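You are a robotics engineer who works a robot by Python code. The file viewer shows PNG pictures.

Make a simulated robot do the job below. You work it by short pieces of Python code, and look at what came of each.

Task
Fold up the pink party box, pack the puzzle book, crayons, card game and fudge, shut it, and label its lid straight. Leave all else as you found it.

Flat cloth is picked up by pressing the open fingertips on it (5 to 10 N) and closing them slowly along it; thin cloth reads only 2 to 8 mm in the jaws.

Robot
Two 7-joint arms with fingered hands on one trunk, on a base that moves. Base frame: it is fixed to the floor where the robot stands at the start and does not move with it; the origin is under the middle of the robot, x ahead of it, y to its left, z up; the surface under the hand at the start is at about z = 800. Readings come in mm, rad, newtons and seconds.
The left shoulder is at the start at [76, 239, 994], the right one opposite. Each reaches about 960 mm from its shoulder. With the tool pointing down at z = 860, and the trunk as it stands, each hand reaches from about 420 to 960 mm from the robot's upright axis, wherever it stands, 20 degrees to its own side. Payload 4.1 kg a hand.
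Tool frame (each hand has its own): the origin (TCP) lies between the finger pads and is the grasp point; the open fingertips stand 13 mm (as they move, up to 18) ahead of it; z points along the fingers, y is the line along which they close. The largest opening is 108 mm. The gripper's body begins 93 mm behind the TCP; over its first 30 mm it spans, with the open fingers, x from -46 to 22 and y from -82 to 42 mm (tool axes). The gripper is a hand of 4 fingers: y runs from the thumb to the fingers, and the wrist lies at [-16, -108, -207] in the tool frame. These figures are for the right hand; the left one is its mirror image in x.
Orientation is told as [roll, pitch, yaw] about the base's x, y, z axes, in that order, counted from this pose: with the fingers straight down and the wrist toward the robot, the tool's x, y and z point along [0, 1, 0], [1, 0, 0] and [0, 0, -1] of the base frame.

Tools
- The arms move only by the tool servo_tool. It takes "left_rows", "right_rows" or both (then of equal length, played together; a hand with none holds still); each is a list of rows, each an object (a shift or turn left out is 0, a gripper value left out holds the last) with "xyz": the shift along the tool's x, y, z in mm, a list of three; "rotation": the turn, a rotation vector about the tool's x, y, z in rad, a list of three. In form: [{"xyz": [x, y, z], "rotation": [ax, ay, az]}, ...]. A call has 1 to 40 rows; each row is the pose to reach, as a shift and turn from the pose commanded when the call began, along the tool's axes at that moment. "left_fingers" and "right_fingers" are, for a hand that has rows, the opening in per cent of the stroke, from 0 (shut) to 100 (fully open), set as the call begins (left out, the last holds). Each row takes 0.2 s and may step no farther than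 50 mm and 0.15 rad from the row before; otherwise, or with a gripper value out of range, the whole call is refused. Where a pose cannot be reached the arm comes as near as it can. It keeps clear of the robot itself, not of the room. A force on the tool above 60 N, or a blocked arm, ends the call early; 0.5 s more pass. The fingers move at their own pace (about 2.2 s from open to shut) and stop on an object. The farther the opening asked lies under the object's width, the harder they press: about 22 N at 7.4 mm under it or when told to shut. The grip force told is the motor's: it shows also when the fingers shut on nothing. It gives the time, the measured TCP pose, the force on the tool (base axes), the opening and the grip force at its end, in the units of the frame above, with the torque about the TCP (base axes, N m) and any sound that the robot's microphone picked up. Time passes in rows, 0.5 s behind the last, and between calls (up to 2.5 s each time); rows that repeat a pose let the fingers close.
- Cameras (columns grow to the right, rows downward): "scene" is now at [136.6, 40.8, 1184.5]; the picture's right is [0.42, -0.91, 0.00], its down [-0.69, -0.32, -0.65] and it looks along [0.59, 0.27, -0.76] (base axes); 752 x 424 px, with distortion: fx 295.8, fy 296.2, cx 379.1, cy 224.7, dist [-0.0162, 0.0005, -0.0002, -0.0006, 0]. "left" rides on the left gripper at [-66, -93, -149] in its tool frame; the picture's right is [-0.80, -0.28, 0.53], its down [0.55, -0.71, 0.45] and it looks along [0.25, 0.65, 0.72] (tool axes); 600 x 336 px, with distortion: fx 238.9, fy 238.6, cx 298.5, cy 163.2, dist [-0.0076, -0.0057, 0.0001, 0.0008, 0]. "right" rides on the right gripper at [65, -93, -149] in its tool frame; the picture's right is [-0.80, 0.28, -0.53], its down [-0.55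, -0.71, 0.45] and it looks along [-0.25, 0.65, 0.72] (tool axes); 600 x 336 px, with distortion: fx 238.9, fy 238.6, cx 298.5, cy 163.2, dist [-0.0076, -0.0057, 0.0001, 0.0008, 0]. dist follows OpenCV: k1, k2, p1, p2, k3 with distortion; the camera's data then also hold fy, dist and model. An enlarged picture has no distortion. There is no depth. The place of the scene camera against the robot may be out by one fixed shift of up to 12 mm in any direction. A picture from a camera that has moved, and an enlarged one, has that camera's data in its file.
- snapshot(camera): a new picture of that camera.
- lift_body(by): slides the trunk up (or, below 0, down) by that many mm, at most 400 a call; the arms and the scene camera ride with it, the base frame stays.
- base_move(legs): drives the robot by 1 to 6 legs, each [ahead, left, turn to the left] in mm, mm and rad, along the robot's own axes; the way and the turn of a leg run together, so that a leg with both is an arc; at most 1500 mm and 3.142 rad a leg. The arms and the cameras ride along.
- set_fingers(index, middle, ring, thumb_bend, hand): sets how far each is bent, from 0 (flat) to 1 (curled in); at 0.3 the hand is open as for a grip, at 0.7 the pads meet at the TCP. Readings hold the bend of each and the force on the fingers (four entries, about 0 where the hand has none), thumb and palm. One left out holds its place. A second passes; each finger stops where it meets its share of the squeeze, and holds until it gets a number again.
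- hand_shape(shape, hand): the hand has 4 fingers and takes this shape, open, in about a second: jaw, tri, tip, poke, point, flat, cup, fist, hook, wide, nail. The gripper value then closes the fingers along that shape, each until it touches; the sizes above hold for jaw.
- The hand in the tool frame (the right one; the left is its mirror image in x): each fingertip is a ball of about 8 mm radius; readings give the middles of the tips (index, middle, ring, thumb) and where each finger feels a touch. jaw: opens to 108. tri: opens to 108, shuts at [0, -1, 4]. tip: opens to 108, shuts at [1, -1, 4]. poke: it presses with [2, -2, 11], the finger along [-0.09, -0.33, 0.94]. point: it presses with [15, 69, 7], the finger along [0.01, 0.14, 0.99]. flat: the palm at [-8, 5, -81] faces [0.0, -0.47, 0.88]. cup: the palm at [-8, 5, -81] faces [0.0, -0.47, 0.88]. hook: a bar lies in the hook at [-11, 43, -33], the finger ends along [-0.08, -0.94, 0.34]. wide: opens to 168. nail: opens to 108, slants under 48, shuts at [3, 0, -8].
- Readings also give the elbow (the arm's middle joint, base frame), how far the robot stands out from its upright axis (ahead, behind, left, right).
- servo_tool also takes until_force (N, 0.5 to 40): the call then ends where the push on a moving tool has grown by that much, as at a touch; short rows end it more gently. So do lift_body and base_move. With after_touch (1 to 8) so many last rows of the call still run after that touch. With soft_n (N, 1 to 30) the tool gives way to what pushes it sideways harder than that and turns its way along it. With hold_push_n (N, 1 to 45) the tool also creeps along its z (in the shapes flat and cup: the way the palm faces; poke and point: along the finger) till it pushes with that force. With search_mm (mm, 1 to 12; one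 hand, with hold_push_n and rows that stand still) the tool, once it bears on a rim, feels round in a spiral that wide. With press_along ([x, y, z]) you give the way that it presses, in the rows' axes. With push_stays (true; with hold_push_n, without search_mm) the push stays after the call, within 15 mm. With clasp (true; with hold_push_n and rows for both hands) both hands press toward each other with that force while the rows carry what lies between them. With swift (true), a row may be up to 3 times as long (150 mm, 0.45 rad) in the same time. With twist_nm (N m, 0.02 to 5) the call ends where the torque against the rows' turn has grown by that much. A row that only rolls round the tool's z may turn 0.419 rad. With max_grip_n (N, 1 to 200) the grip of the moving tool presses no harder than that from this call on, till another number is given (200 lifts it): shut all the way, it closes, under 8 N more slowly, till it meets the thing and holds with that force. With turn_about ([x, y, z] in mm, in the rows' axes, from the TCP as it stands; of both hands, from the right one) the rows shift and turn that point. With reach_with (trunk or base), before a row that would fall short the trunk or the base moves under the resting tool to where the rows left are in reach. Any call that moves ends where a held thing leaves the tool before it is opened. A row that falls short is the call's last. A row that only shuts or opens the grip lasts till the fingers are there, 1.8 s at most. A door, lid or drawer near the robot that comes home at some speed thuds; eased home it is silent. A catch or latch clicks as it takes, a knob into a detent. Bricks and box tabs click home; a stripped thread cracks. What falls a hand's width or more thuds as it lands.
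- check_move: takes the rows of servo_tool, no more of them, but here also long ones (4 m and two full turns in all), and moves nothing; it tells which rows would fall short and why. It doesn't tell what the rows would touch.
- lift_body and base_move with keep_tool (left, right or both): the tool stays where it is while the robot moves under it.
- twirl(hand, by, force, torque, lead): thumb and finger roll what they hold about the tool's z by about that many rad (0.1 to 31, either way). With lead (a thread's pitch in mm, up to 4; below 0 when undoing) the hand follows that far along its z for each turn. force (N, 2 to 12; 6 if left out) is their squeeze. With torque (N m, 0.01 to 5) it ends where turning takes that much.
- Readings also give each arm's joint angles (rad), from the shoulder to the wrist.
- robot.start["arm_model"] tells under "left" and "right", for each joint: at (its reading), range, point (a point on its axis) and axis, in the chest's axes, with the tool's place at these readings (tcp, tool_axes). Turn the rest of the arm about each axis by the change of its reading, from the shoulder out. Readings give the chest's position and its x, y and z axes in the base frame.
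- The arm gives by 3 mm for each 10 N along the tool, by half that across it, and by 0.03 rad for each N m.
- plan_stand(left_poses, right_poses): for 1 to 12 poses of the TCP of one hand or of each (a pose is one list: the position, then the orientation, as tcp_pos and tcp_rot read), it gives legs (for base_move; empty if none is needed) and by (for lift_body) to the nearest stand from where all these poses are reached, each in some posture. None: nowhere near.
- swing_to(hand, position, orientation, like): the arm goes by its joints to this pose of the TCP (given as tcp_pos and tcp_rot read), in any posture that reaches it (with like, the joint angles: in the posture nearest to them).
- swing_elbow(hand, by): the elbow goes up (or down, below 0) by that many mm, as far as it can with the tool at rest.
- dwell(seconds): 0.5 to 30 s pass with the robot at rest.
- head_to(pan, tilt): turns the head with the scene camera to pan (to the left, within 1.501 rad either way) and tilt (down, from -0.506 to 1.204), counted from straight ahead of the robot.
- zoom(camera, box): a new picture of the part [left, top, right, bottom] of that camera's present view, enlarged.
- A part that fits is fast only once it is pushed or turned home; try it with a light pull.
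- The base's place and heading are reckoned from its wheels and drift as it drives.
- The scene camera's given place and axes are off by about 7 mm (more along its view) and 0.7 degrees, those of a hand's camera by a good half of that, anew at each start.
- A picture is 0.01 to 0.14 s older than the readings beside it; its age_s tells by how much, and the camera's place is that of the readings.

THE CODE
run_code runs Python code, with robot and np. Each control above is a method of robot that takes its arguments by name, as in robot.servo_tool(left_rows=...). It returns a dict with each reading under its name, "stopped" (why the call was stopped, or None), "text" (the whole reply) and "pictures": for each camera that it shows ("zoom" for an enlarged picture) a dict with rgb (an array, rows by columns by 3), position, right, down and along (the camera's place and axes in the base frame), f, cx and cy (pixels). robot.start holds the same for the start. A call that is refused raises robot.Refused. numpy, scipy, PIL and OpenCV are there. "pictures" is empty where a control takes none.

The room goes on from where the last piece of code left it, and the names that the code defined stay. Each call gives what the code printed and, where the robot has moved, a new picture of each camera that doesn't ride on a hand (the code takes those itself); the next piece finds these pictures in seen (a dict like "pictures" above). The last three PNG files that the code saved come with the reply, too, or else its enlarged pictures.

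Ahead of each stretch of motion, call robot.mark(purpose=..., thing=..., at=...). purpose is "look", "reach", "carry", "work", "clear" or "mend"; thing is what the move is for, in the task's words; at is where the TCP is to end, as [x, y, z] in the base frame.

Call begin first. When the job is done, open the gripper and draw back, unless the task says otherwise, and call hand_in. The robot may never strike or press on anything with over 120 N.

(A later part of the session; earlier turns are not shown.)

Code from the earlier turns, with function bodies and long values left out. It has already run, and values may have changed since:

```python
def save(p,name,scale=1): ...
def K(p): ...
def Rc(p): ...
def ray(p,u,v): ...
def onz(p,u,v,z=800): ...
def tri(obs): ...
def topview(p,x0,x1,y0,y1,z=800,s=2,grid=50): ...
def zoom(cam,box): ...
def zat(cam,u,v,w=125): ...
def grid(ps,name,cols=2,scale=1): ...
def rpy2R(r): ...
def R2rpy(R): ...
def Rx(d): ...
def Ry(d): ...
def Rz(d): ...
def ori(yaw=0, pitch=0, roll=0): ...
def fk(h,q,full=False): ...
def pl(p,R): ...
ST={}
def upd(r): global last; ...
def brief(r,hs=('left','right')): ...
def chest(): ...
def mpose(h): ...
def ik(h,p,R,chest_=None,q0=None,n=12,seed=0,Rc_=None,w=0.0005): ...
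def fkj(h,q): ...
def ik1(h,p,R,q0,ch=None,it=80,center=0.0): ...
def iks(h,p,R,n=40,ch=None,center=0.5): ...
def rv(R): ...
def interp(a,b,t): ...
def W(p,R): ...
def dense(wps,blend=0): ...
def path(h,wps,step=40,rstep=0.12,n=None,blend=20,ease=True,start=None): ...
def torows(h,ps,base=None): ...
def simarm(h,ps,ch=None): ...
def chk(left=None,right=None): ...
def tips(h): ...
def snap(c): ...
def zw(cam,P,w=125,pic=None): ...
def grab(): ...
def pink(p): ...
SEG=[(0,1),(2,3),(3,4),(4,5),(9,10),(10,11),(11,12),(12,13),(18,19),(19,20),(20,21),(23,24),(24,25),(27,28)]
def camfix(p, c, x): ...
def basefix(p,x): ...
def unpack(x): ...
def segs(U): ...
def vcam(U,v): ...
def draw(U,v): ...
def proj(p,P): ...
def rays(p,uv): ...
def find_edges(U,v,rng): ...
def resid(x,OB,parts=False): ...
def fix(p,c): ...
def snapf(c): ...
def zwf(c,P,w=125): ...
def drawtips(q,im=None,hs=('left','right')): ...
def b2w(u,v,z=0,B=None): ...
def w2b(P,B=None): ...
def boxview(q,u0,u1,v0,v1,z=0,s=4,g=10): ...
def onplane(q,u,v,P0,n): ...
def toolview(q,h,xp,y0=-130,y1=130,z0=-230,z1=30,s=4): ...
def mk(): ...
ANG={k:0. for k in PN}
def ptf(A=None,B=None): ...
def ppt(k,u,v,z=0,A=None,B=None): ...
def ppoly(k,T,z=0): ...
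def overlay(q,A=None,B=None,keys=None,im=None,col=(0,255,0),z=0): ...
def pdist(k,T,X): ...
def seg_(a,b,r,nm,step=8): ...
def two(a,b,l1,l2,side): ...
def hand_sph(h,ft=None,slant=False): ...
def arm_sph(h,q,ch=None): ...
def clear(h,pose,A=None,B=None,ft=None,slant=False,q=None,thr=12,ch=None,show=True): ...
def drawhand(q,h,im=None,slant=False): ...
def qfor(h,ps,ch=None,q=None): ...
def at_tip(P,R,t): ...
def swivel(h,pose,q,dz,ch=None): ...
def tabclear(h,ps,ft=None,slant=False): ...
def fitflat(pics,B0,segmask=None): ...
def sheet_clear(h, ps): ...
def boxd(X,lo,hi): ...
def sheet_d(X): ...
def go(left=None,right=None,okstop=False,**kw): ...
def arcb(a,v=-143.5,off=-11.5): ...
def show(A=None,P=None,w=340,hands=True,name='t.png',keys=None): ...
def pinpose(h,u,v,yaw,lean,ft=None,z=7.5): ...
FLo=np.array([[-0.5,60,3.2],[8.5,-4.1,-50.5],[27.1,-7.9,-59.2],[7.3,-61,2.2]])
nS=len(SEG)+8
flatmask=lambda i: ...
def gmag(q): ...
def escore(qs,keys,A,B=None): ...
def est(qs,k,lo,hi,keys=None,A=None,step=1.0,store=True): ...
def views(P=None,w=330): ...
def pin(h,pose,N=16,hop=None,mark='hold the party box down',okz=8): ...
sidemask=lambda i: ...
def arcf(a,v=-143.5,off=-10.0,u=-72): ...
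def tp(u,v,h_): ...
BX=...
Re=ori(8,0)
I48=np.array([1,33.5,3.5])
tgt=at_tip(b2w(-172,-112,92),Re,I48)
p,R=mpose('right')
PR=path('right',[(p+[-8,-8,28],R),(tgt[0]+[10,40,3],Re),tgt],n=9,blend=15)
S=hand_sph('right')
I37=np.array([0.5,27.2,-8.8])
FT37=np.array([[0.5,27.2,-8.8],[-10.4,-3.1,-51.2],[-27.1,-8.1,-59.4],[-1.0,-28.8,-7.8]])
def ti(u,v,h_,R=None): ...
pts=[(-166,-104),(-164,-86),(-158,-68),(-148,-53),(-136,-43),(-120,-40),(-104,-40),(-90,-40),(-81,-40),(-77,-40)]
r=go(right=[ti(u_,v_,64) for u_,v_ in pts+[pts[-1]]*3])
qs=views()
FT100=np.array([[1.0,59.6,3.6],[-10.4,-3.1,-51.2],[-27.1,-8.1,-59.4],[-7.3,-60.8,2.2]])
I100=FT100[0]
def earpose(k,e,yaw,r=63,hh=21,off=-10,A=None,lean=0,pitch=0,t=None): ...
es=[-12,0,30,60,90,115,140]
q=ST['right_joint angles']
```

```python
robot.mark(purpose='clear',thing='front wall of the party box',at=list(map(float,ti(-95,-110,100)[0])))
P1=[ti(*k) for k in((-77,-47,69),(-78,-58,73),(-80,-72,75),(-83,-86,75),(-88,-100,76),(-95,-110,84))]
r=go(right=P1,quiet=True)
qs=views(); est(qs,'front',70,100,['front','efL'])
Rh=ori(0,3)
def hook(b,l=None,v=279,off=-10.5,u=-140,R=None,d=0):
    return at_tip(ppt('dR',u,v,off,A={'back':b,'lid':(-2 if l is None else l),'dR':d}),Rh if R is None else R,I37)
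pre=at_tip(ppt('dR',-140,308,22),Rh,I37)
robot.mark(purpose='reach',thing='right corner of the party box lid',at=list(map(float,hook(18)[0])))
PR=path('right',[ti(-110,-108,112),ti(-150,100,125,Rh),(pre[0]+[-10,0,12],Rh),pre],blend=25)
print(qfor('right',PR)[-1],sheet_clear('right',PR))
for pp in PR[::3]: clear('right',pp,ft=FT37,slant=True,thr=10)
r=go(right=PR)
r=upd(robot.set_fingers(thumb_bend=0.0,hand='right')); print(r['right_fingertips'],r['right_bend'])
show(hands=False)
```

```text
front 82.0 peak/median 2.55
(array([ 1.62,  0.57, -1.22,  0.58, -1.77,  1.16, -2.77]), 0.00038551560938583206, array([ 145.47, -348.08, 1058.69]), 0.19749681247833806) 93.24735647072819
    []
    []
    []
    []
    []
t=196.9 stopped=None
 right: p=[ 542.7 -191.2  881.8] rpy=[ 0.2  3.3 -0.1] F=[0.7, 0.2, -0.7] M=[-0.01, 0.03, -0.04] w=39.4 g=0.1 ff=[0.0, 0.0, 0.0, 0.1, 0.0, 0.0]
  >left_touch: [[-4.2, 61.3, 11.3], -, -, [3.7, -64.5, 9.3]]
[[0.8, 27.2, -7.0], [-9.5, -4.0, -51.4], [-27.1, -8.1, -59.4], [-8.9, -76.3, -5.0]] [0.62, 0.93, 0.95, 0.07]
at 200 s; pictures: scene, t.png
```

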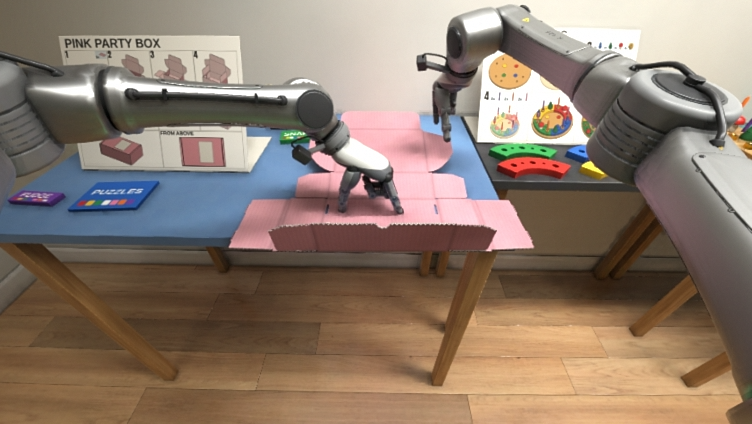

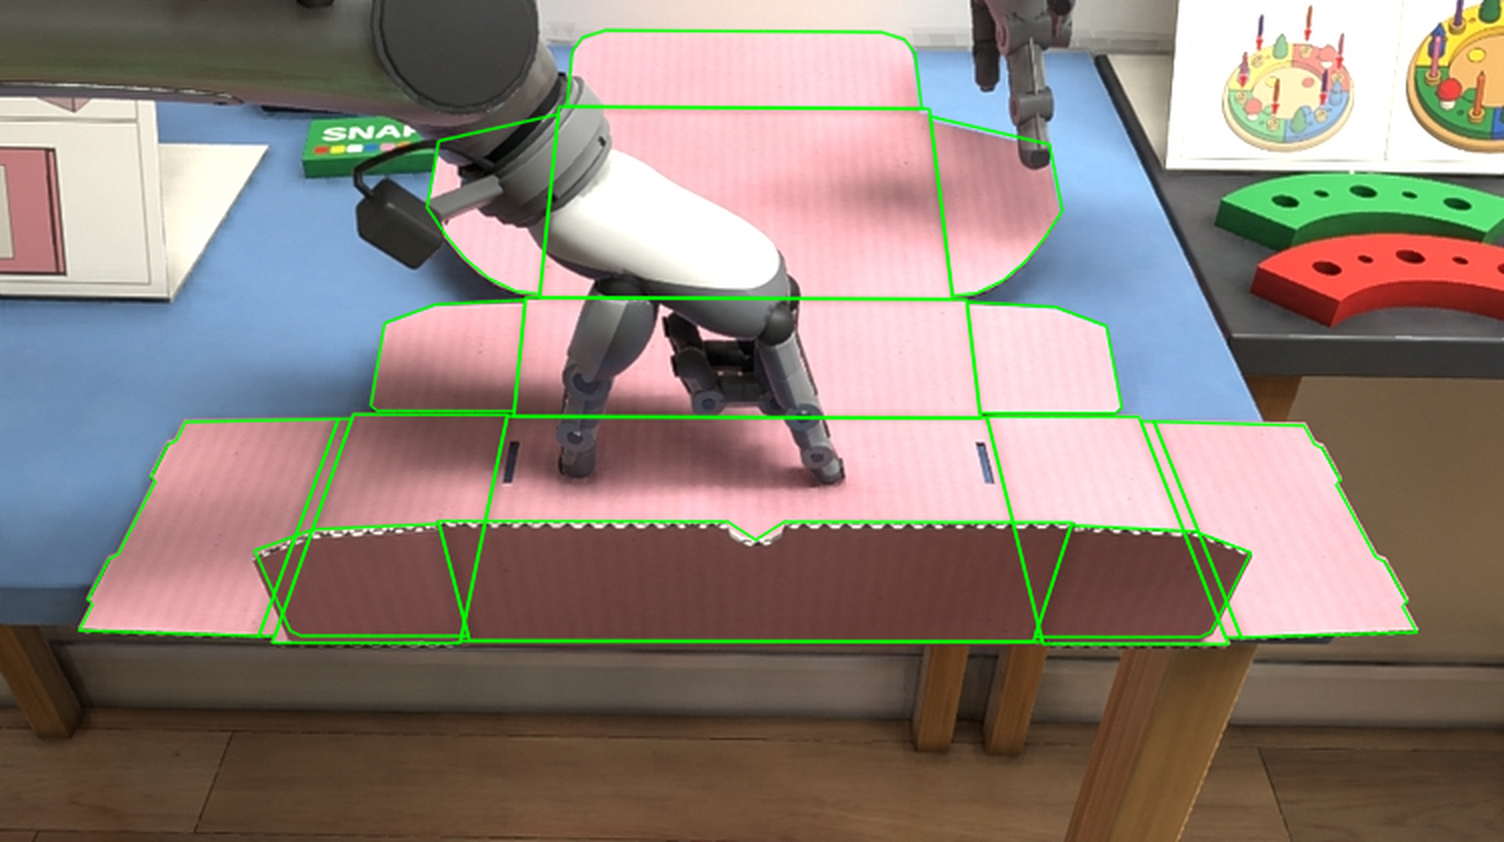

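```python
p,R=mpose('left'); tgt=W(b2w(165,-5,62),ori(-90,-10))
robot.mark(purpose='reach',thing='hold the party box down with a flat hand',at=list(map(float,b2w(175,-10,-20))))
PL=path('left',[(p+[-3,5,28],R),tgt],blend=15,step=35)
print(qfor('left',PL)[-1],sheet_clear('left',PL))
for pp in PL[::2]: clear('left',pp,thr=8)
r=go(left=PL)
r=upd(robot.hand_shape(shape='flat',hand='left')); print(r['left_fingertips'],r['left_bend'],r['left_elbow'],r['left_joint angles'])
zq=zwf('scene',mpose('left')[0]+[0,20,70],260); save(toolview(zq,'left',-15,y0=-150,y1=150,z0=-230,z1=30),'t.png'); save(drawtips(zq),'t2.png',2)
```

```text
(array([ 1.46,  1.25, -1.25,  1.86,  2.34, -0.95, -0.83]), 1.5041290916548296e-05, array([  20.87,  467.88, 1078.7 ]), 0.4970893649448511) 200.4087463574263
    []
    []
    []
t=202.4 stopped=None
 left: p=[269.3 111.  855.4] rpy=[ -0.3  -9.4 -90.1] F=[-0.6, -0.1, 0.0] M=[-0.01, 0.02, -0.03] w=99.9 g=0.1 ff=[0.0, 0.0, 0.1, 0.1, 0.0, 0.1]
[[-12.0, 99.3, -20.7], [12.1, 112.0, -18.7], [35.4, 100.1, -21.4], [-12.7, 48.8, -25.0]] [0.03, 0.01, 0.04, 0.3] [20.1, 469.6, 1079.5] [1.48, 1.257, -1.276, 1.888, 2.328, -0.929, -0.819]
at 204 s; pictures: scene, t.png, t2.png
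```

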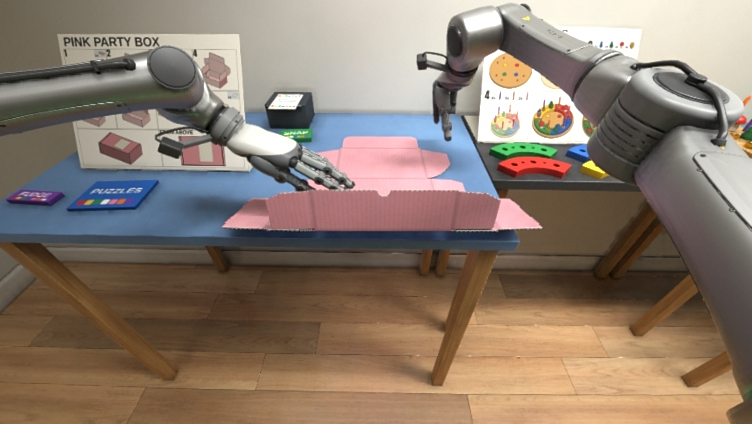

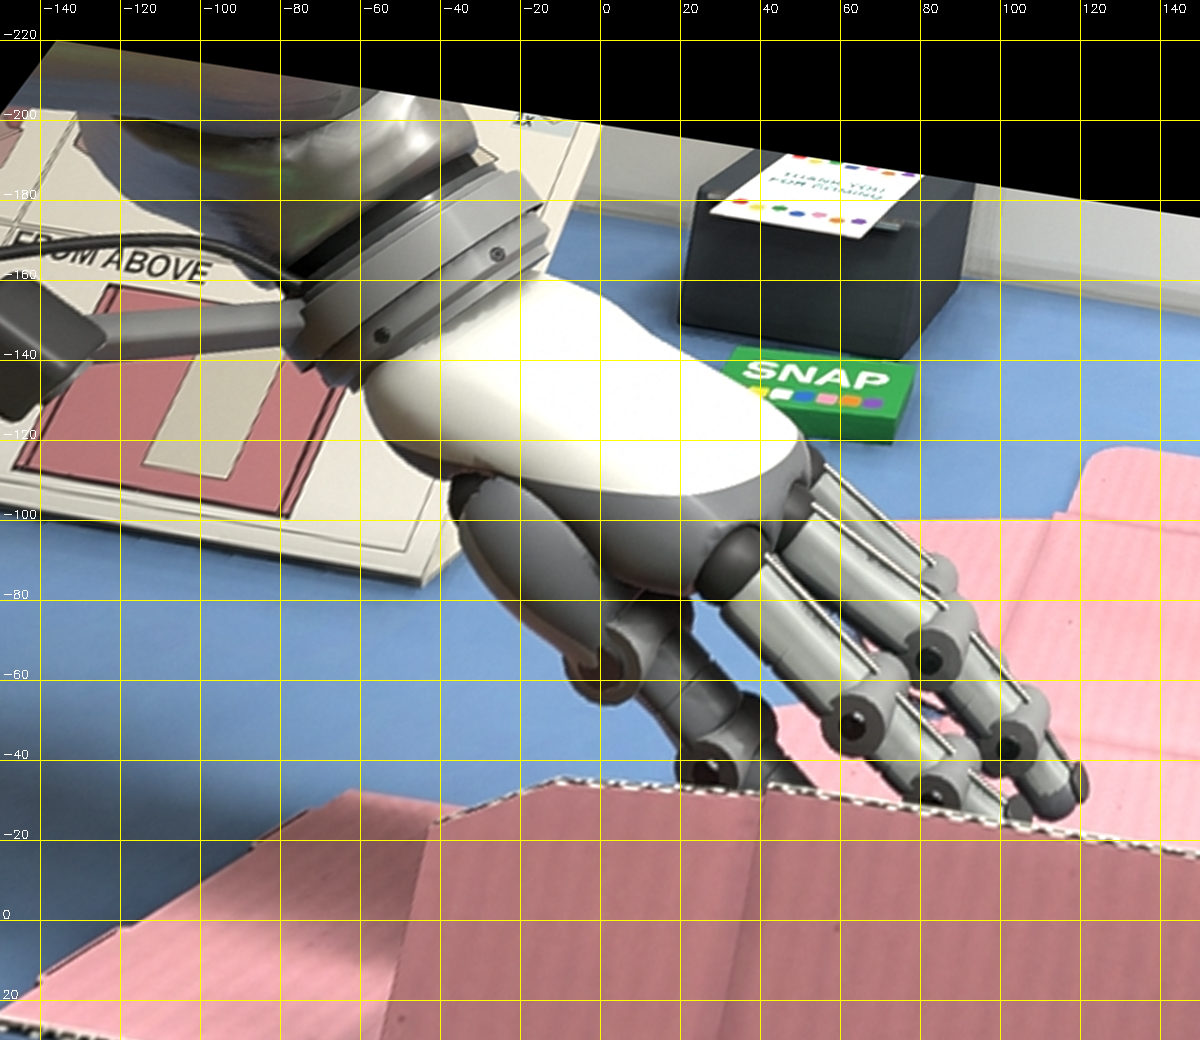

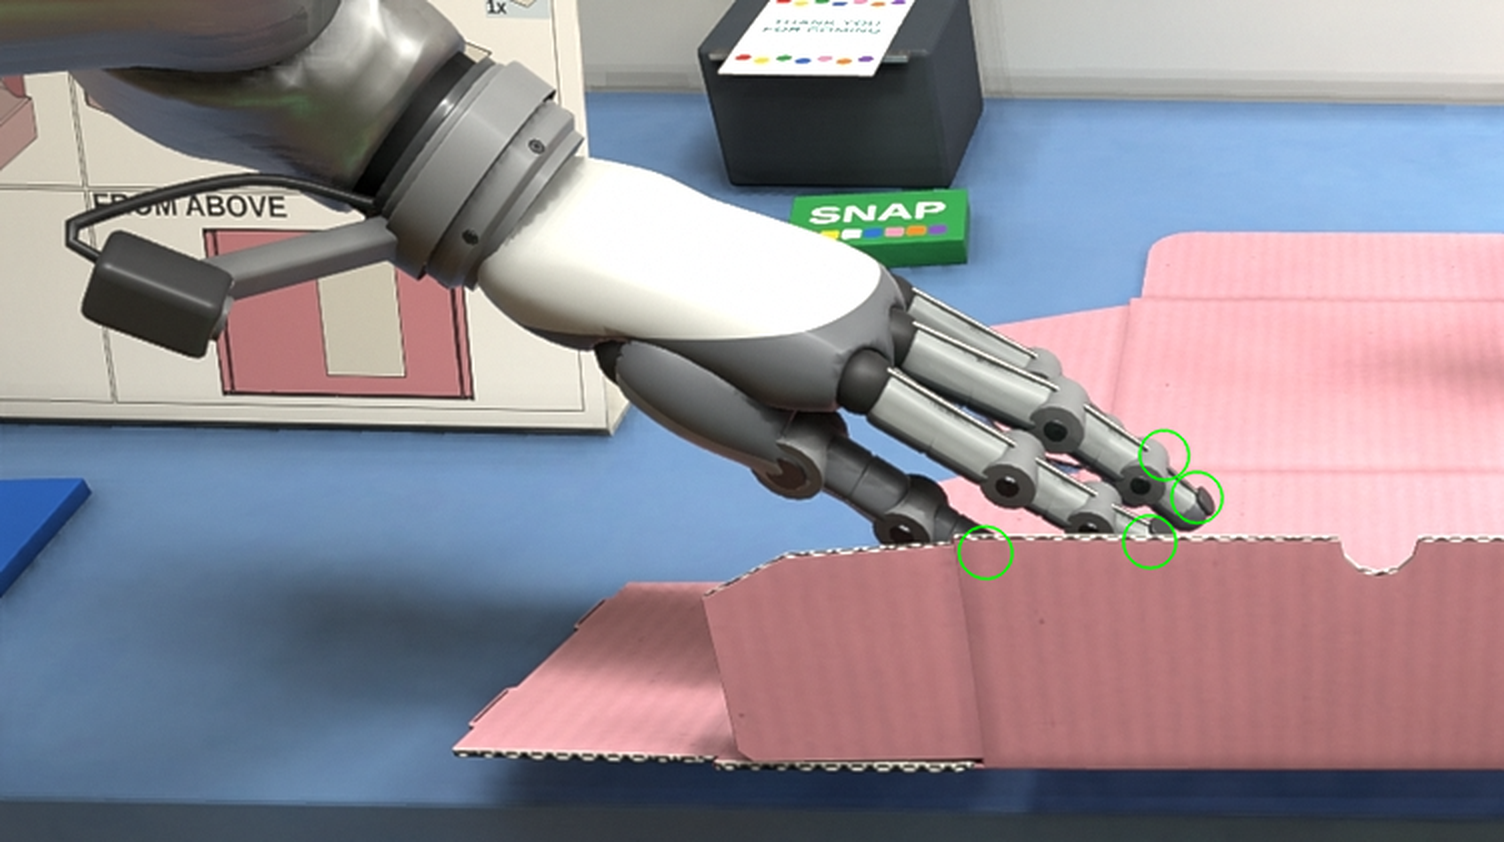

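```python
qs=views(); 
best=max(((escore(qs[:1],['front','efL','efR','iL','iR'],{'base':a,'back':a,'lid':0}),a) for a in np.arange(10,30,0.5))); print(best); a0=best[1]
for yaw,lean,v in((-80,15,-12),(-75,15,-12),(-80,20,-8)):
    pp=pinpose('left',25,v,yaw,lean,FLo); o=ik1('left',*pp,ST['left_joint angles']); print(yaw,lean,v,o[0],round(o[3],2))
    for b in(100,106): print('  ',b,[k for k in clear('left',pp,A={'back':b,'lid':8},ft=FLo,q=o[0],thr=25,show=False) if k[1] not in('base','table')][:4])
def desc(a,lean,v): 
    R=ori(-80,0,lean); mid=(FLo[0]+FLo[3])/2
    return at_tip(ppt('base',25,v,9.5,A={'base':a}),R,mid)
for a,lean,v in((a0+8,4,-8),(a0,6,-10),(a0*.6,10,-12),(a0*.3,15,-12)):
    print(a,[k for k in clear('left',desc(a,lean,v),A={'base':min(a,a0),'back':a0},ft=FLo,thr=25,show=False) if k[1] not in('base','table')][:4])
```

```text
(np.float64(84158.99638783654), np.float64(16.5))
-80 15 -12 [ 1.73  1.   -1.72  2.19  1.18 -0.57  0.33] 0.3
   100 []
   106 [(15.3, 'tuck', 'wr'), (19.9, 'tuck', 'wrist'), (20.1, 'lid', 'wrist'), (20.2, 'lid', 'palm')]
-75 15 -12 [ 1.71  0.99 -1.7   2.2   1.08 -0.63  0.48] 0.28
   100 []
   106 [(18.7, 'lid', 'palm'), (21.4, 'tuck', 'wr'), (24.5, 'lid', 'wrist')]
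-80 20 -8 [ 1.66  1.   -1.67  2.21  1.01 -0.64  0.39] 0.27
   100 []
   106 []
24.5 []
16.5 [(21.8, 'front', 'palm')]
9.9 [(24.9, 'front', 'palm')]
4.95 []
at 204 s; pictures: 332_zoom.png
```

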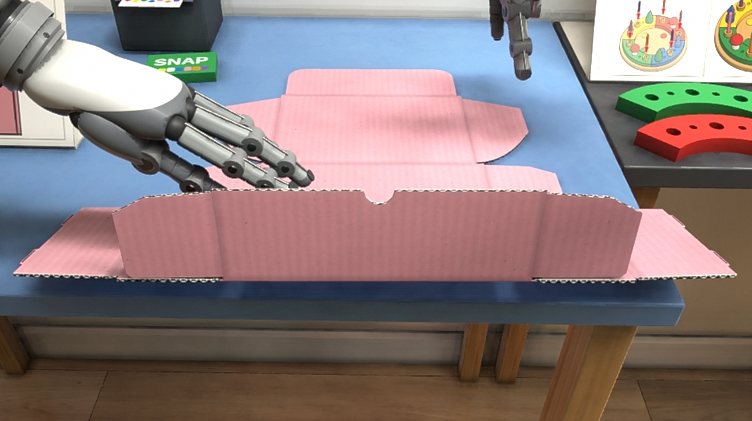

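```python
robot.mark(purpose='reach',thing='base of the party box',at=list(map(float,pinpose('left',25,-10,-80,18,FLo)[0])))
up=desc(a0+16,5,-8)
r=go(left=path('left',[up],step=35,blend=0),quiet=True)
r=upd(robot.hand_shape(shape='nail',hand='left')); print(r['left_fingertips'],r['left_bend'])
PL=path('left',[desc(a0+3,8,-10),desc(a0*.6,14,-10),desc(3.5,18,-10)],step=9,rstep=0.06,blend=4)
r=go(left=PL); print(r['left_fingertips'])
pinC=pinpose('left',25,-10,-80,18,FLo)
r=go(left=path('left',[(pinC[0]+[0,0,-8],pinC[1])],step=4,ease=False,blend=0),until_force=4)
p,R=mpose('left'); robot.mark(purpose='work',thing='hold the party box down',at=list(map(float,p)))
r=go(left=[(p,R)]*4,hold_push_n=15,push_stays=True,press_along=[float(v) for v in R.T@[0,0,-1.]]); print(r['left_fingertips'],[w2b(t).round(1) for t in tips('left')])
flat2=lambda i:(i%nS) in(4,5,6,7) or (i%nS)>=len(SEG)
BX=fitflat([('scene',zoom('scene',[225,130,540,300])),('left',snap('left')),('right',snap('right'))],BX,flat2)
qs=views(); est(qs,'front',70,100,['front','efL','efR']); est(qs,'back',8,30,['ebR','dR','tuck']); show()
```

```text
[[-0.4, 60.7, 3.3], [10.4, -4.2, -46.0], [27.3, -8.3, -54.1], [6.7, -57.8, 3.1]] [0.3, 0.9, 0.92, 0.31]
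t=208.2 stopped=None
 left: p=[263.7 -27.2 820.2] rpy=[ 17.9   0.2 -79.8] F=[0.1, 0.4, 0.8] M=[0.02, 0.01, 0.02] w=102.4 g=0.0 ff=[0.0, 0.0, 0.0, 0.1, 0.1, 0.0]
[[-0.4, 60.7, 3.3], [9.9, -4.0, -51.4], [27.0, -6.4, -59.4], [7.5, -61.0, 1.6]]
t=209.9 stopped=stopped in row 4 (left hand): the force on the tool changed by as much as was asked; the commanded pose now lies on the row's line, as far along as the tool got
 left: p=[262.2 -29.6 811.3] rpy=[ 18.   -0.1 -80.2] F=[1.4, 0.4, 1.5] M=[-0.08, 0.01, 0.07] w=107.0 g=0.0 ff=[1.2, 0.1, 0.1, 0.0, 0.0, 0.0]
  >left_touch: [[-1.5, 60.9, 8.5], -, -, -]
t=211.2 stopped=None
 left: p=[262.4 -29.1 810.7] rpy=[ 18.4  -1.1 -80.4] F=[-2.5, 1.9, 14.9] M=[-0.41, -0.08, -0.03] w=99.3 g=0.2 ff=[10.3, 0.1, 0.0, 0.1, 4.0, 0.1]
  >left_mean force: [-0.83, 1.37, 11.25]
  >left_touch: [[-1.5, 68.6, 7.8], -, -, [5.3, -66.8, 8.4]]
  >right_mean force: [0.46, -0.22, -0.05]
[[0.9, 61.5, 2.5], [9.9, -4.0, -51.4], [27.0, -6.4, -59.4], [7.8, -61.3, 1.2]] [array([-37.1,  -2.5,   6.3]), array([ 27.2, -21.8,  59. ]), array([32. , -8.7, 72. ]), array([ 85.1, -16.7,   7.4])]
pose [276.98 -52.15] 0.45 n 28 med 0.29
front 81.75 peak/median 2.63
back 17.0 peak/median 2.87
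at 211 s; pictures: scene, t.png, g.png
```

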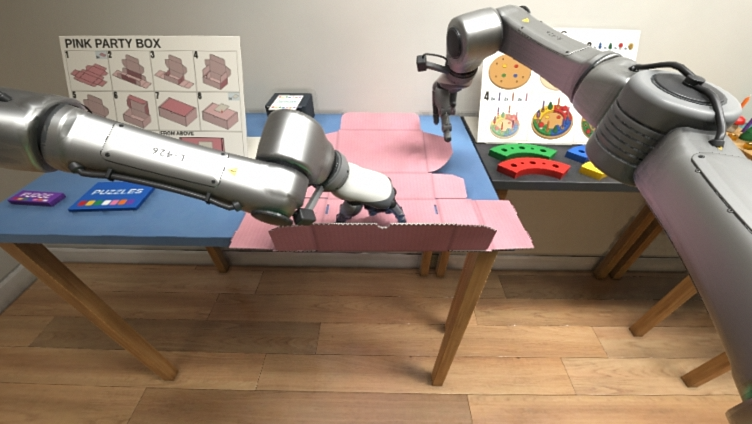

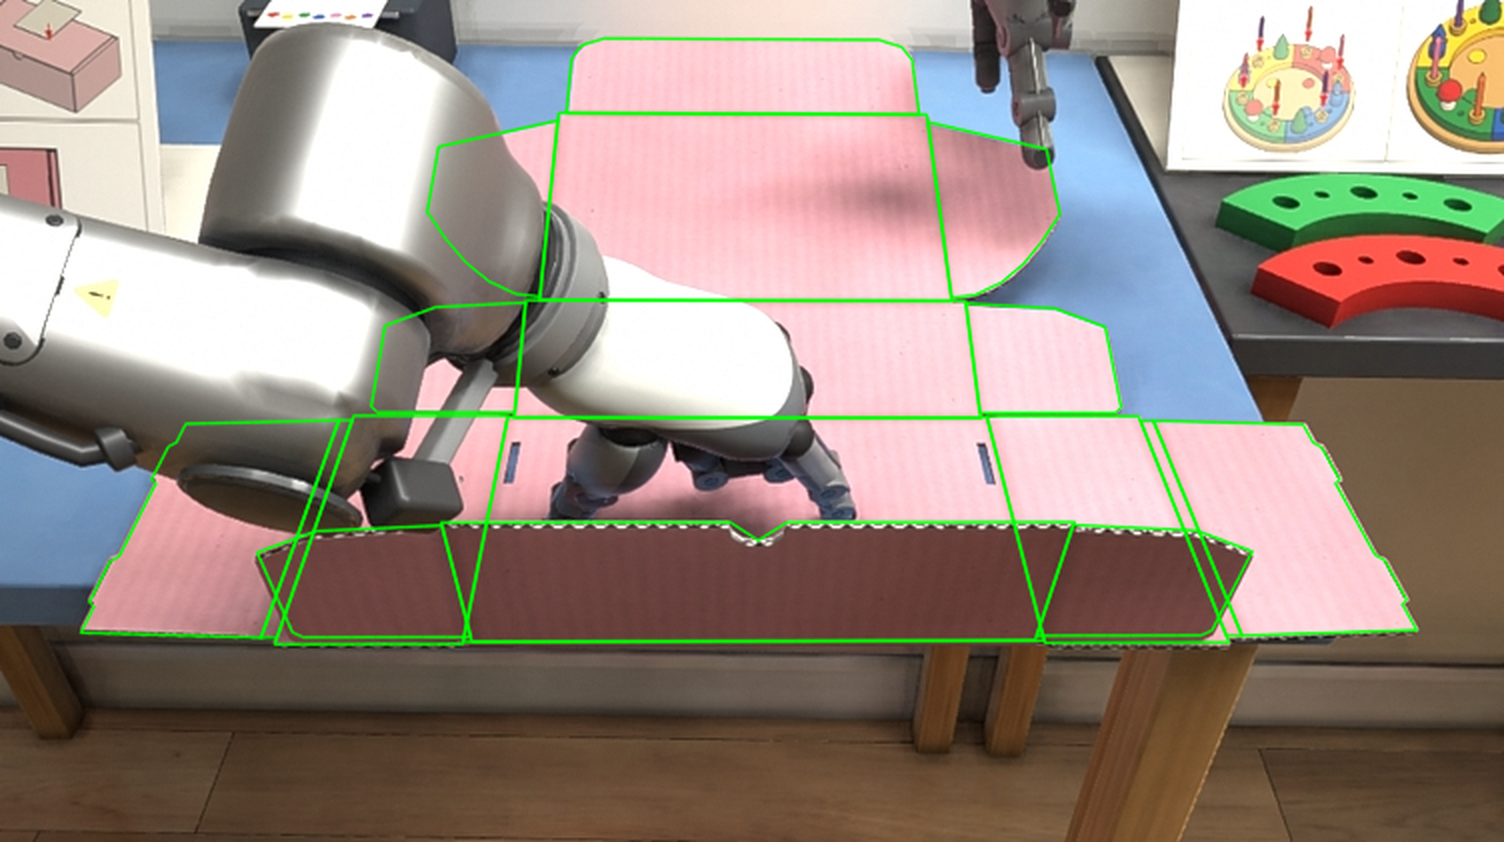

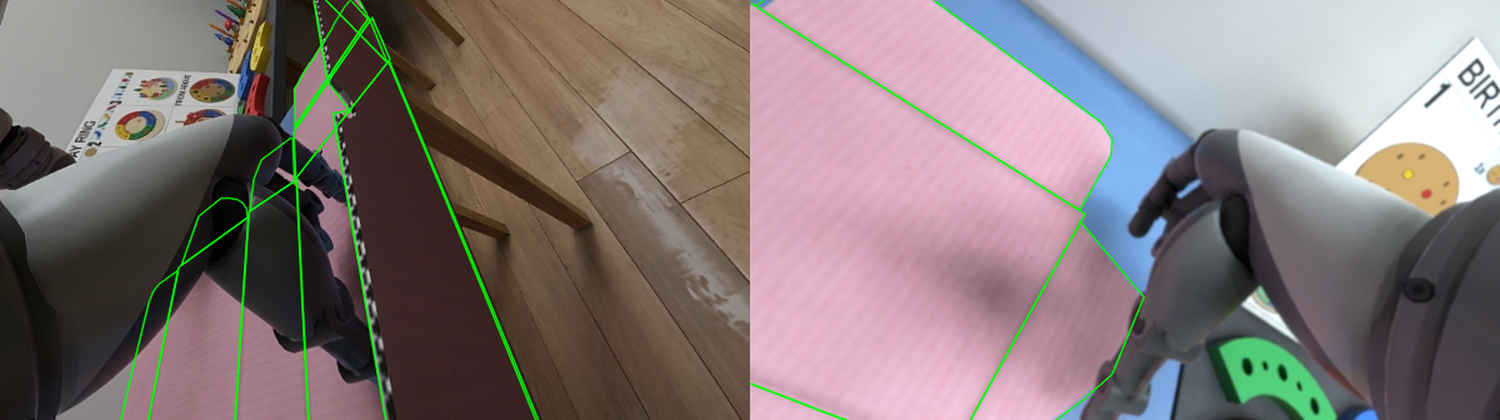

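```python
I37=np.array(ST['right_fingertips'][0]); print(ST['right_fingertips'])
def lead(b): return float(np.interp(b,[17,35,60],[-2,4,8]))
P1=path('right',[at_tip(ppt('dR',-140,303,-14),Rh,I37),at_tip(ppt('dR',-140,280,-16),Rh,I37)],step=12,blend=5,ease=False)
bs=[17,19,23,29,36,44,53,62,71,80,88,95,101,104,104,104]
PR=P1+[hook(b,lead(b),off=-11) for b in bs]
o=qfor('right',PR); print(max(k[1] for k in o),min(k[3] for k in o))
for b in(17,50,104): clear('right',hook(b,lead(b),off=-11),A={'back':b,'lid':lead(b)},thr=10)
robot.mark(purpose='work',thing='fold the back wall up by the lid',at=list(map(float,PR[-1][0])))
r=go(right=PR); brief(r,['left'])
qs=views(b2w(0,20,110),380); ANG['back']=104; ANG['lid']=8
show(P=b2w(0,20,120),w=420)
```

```text
[[0.8, 27.2, -7.0], [-9.5, -4.0, -51.4], [-27.1, -8.1, -59.4], [-9.4, -80.9, -6.3]]
0.0014639165895701726 0.19343697612857547
    [(0.3, 'dR', 'index_tip'), (1.5, 'dR', 'index'), (9.4, 'dR', 'middle')]
    [(1.2, 'dR', 'index_tip')]
    [(1.2, 'dR', 'index_tip')]
t=215.9 stopped=None
 right: p=[ 270.3 -191.3  990.8] rpy=[ 0.2  3.  -0.1] F=[1.4, 0.4, 1.1] M=[-0.01, 0.01, 0.02] w=95.3 g=0.7 ff=[1.0, 0.0, 0.1, 0.0, 0.0, 0.0]
  >left_mean force: [1.24, -1.43, 15.82]
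  >left_touch: [[-2.8, 65.7, 9.3], -, -, [4.4, -63.2, 8.1]]
  >right_mean force: [0.85, -0.57, -0.05]
  >right_touch: [[1.2, 23.0, -5.6], -, -, -]
t=215.9 stopped=None
 left: p=[262.5 -32.3 810.9] rpy=[ 18.6  -1.3 -80.2] F=[2.2, -2.4, 16.2] M=[-0.58, -0.13, 0.11] w=100.5 g=0.0 ff=[12.1, 0.0, 0.0, 0.0, 3.3, 0.0]
  >left_mean force: [1.24, -1.43, 15.82]
  >left_touch: [[-2.8, 65.7, 9.3], -, -, [4.4, -63.2, 8.1]]
  >right_mean force: [0.85, -0.57, -0.05]
  >right_touch: [[1.2, 23.0, -5.6], -, -, -]
at 221 s; pictures: scene, t.png, g.png
```

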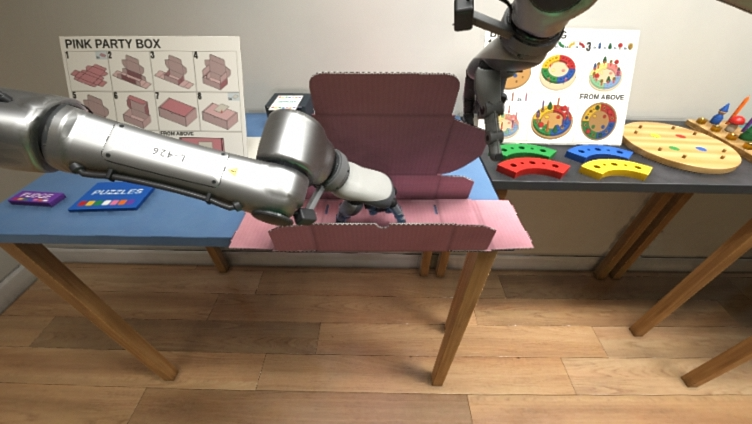

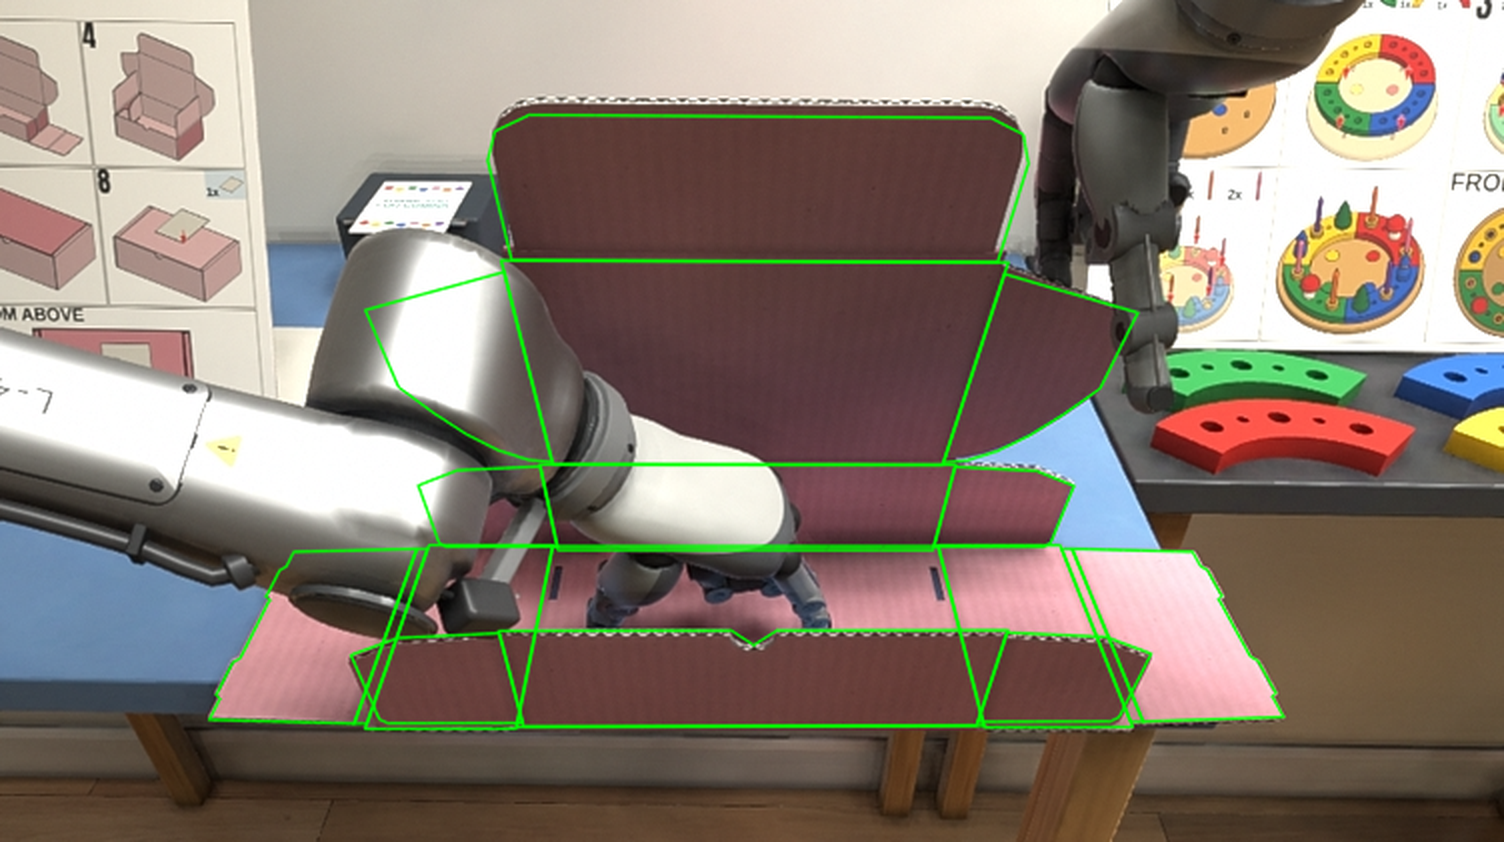

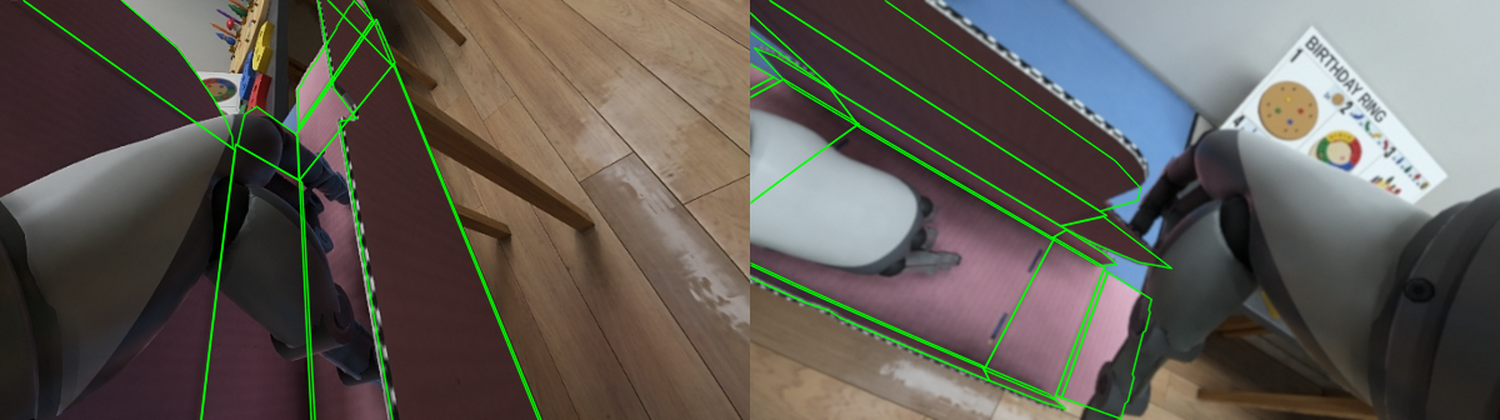

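```python
robot.mark(purpose='work',thing='ease the lid back',at=list(map(float,hook(50,0)[0])))
r=go(right=[hook(b,l,off=-11) for b,l in((101,7),(95,6),(87,4),(78,2),(69,1),(61,0),(55,-1),(52,-1))])
qs=views(b2w(0,60,80),380); ANG['lid']=-1.5; est(qs,'back',40,70,['ebR','dR','tuck','dL']); est(qs,'lid',-8,8,['dR','tuck'])
FL90=FLo.copy(); FL90[0,1]=54.5; FL90[3,1]=-55.5
pinD=pinpose('left',238,14,-33,0,FL90); o=qfor('left',path('left',[pinD]))[-1]; print(o,[w2b(pinD[0]+pinD[1]@FL90[i]).round() for i in(0,3)])
for b in(60,80,100,120,141): print(b,[k for k in clear('left',pinD,A={'back':b,'lid':8},ft=FL90,q=o[0],thr=25,show=False) if k[1] not in('iL','brL','table','oL')][:4])
for b in(120,141,146):
    pp=hook(b,10,off=-11); oo=qfor('right',path('right',[pp]))[-1]; print(b,pp[0],oo[0],oo[3]); clear('right',pp,A={'back':min(b,141),'lid':10},q=oo[0],thr=12)
T=ptf({'back':140,'lid':12}); print(pdist('lid',T,ppoly('front',ptf())[1:6]).min())
```

```text
t=223.9 stopped=None
 right: p=[ 459.5 -196.1  948.3] rpy=[-0.3  3.1 -0.1] F=[-0.5, -0.2, -0.1] M=[0.0, 0.0, 0.01] w=94.7 g=0.4 ff=[0.2, 0.0, 0.0, 0.0, 0.1, 0.1]
  >left_touch: [[-2.6, 65.7, 8.8], -, -, [4.3, -66.7, 9.5]]
back 51.75 peak/median 1.69
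lid -1.25 peak/median 1.35
(array([ 1.54,  1.41, -1.63,  2.2 ,  1.19, -0.71,  0.77]), 4.81726908275696e-06, array([ -26.61,  496.13, 1098.65]), 0.2786251700164257) [array([204.,  58.,   7.]), array([272., -30.,   8.])]
60 [(17.0, 'ebL', 'index_tip'), (19.0, 'ebL', 'index')]
80 [(13.4, 'ebL', 'index'), (14.1, 'ebL', 'index_tip')]
100 [(6.2, 'ebL', 'index'), (6.9, 'ebL', 'index_tip')]
120 [(0.8, 'ebL', 'index'), (1.6, 'ebL', 'index_tip')]
141 [(3.2, 'ebL', 'index_tip'), (3.7, 'ebL', 'index')]
120 [ 216.62 -193.21  966.16] [ 1.73  1.16 -1.16  1.97 -1.69  1.52 -1.94] 0.4549321242395188
    [(1.6, 'dR', 'index_tip')]
141 [ 163.14 -193.63  915.24] [ 1.69  1.19 -1.17  2.19 -1.74  1.51 -1.75] 0.2929533409996643
    [(1.4, 'dR', 'index_tip')]
146 [ 153.41 -193.71  900.49] [ 1.67  1.19 -1.18  2.24 -1.76  1.51 -1.71] 0.24814608956030781
    [(-8.6, 'dR', 'index_tip'), (-3.7, 'dR', 'index')]
24.48975668707199
at 226 s; pictures: scene, 364_zoom.png
```

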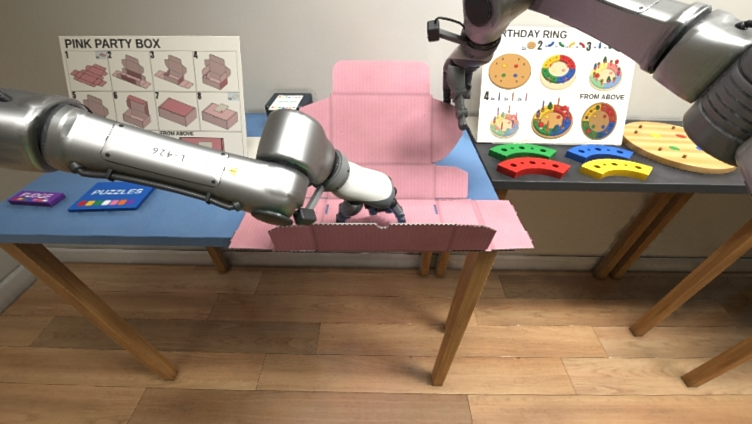

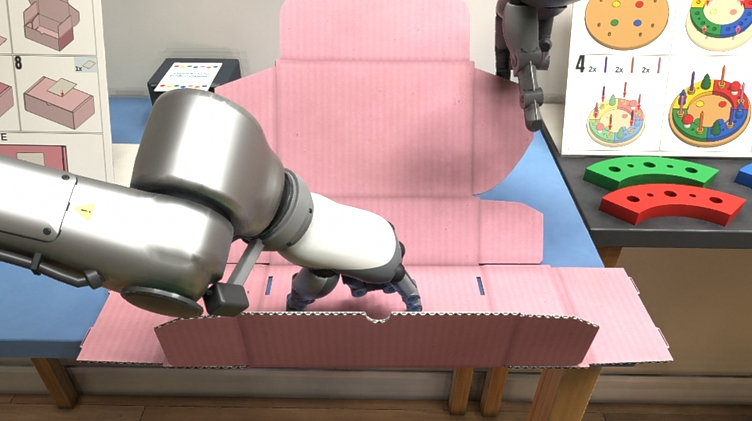

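```python
pinD=pinpose('left',242,17,-24,0,FL90); print([w2b(pinD[0]+pinD[1]@FL90[i]).round() for i in(0,3)])
p,R=mpose('left')
PL=path('left',[(p+[4,3,25],R),pinpose('left',190,5,-65,5,FL90,z=42),(pinD[0]+[0,0,22],pinD[1]),(pinD[0]+[0,0,6],pinD[1])],step=35,blend=12)
o=qfor('left',PL); print(min(k[3] for k in o),sheet_clear('left',PL))
m=min(min([k[0] for k in clear('left',pp,q=oo[0],thr=30,show=False) if k[1] in('front','efL','back','ebL','dL','lid')]+[30]) for pp,oo in zip(PL,o)); print(m); assert m>8
robot.mark(purpose='reach',thing='left side wall of the party box',at=list(map(float,pinD[0])))
r=go(left=PL,lf=90)
r=go(left=path('left',[(pinD[0]+[0,0,-8],pinD[1])],step=4,ease=False,blend=0),until_force=4)
p,R=mpose('left'); robot.mark(purpose='work',thing='hold the party box down',at=list(map(float,p)))
r=go(left=[(p,R)]*4,hold_push_n=20,push_stays=True); print(r['left_fingertips'],[w2b(t).round(1) for t in tips('left')])
BX=fitflat([('scene',zoom('scene',[225,130,540,300])),('left',snap('left')),('right',snap('right'))],BX,flat2)
show(P=b2w(0,20,90),w=400)
```

```text
[array([216.,  65.,   7.]), array([268., -31.,   8.])]
0.2600056446006227 142.86683745864556
17.6
t=230.5 stopped=None
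 left: p=[292.9 189.7 816.7] rpy=[  0.6   0.9 -24.2] F=[0.7, -0.2, 1.5] M=[-0.01, -0.03, -0.02] w=100.4 g=0.1 ff=[0.8, 0.0, 0.0, 0.0, 0.0, 0.0]
  >left_touch: [[-1.4, 53.3, 11.4], -, -, -]
t=231.5 stopped=stopped in row 3 (left hand): the force on the tool changed by as much as was asked; the commanded pose now lies on the row's line, as far along as the tool got
 left: p=[292.5 189.5 814.2] rpy=[  0.5   0.5 -24.2] F=[0.1, 1.1, 0.6] M=[0.01, -0.04, 0.01] w=96.7 g=0.1 ff=[0.3, 0.0, 0.1, 0.0, 0.0, 0.1]
  >left_touch: [[-0.4, 59.9, 10.3], -, -, -]
t=232.8 stopped=None
 left: p=[293.6 188.9 811.8] rpy=[  0.5   0.5 -24.2] F=[3.4, 0.2, 18.9] M=[0.17, 0.26, -0.09] w=95.2 g=0.2 ff=[7.4, 0.0, 0.0, 0.0, 11.4, 0.1]
  >left_mean force: [2.99, 0.03, 15.27]
  >left_touch: [[0.3, 56.6, 9.0], -, -, [3.9, -64.4, 9.9]]
  >right_mean force: [-0.26, -0.12, -0.24]
[[-0.2, 57.5, 4.0], [9.9, -4.0, -51.4], [27.0, -6.4, -59.4], [6.1, -57.2, 1.7]] [array([216.8,  70.7,   3.8]), array([251. ,  19.2,  59.8]), array([267.4,  24.1,  68. ]), array([270.3, -31. ,   7.1])]
pose [277.24 -50.9 ] -0.07 n 30 med 0.38
at 233 s; pictures: scene, t.png, g.png
```

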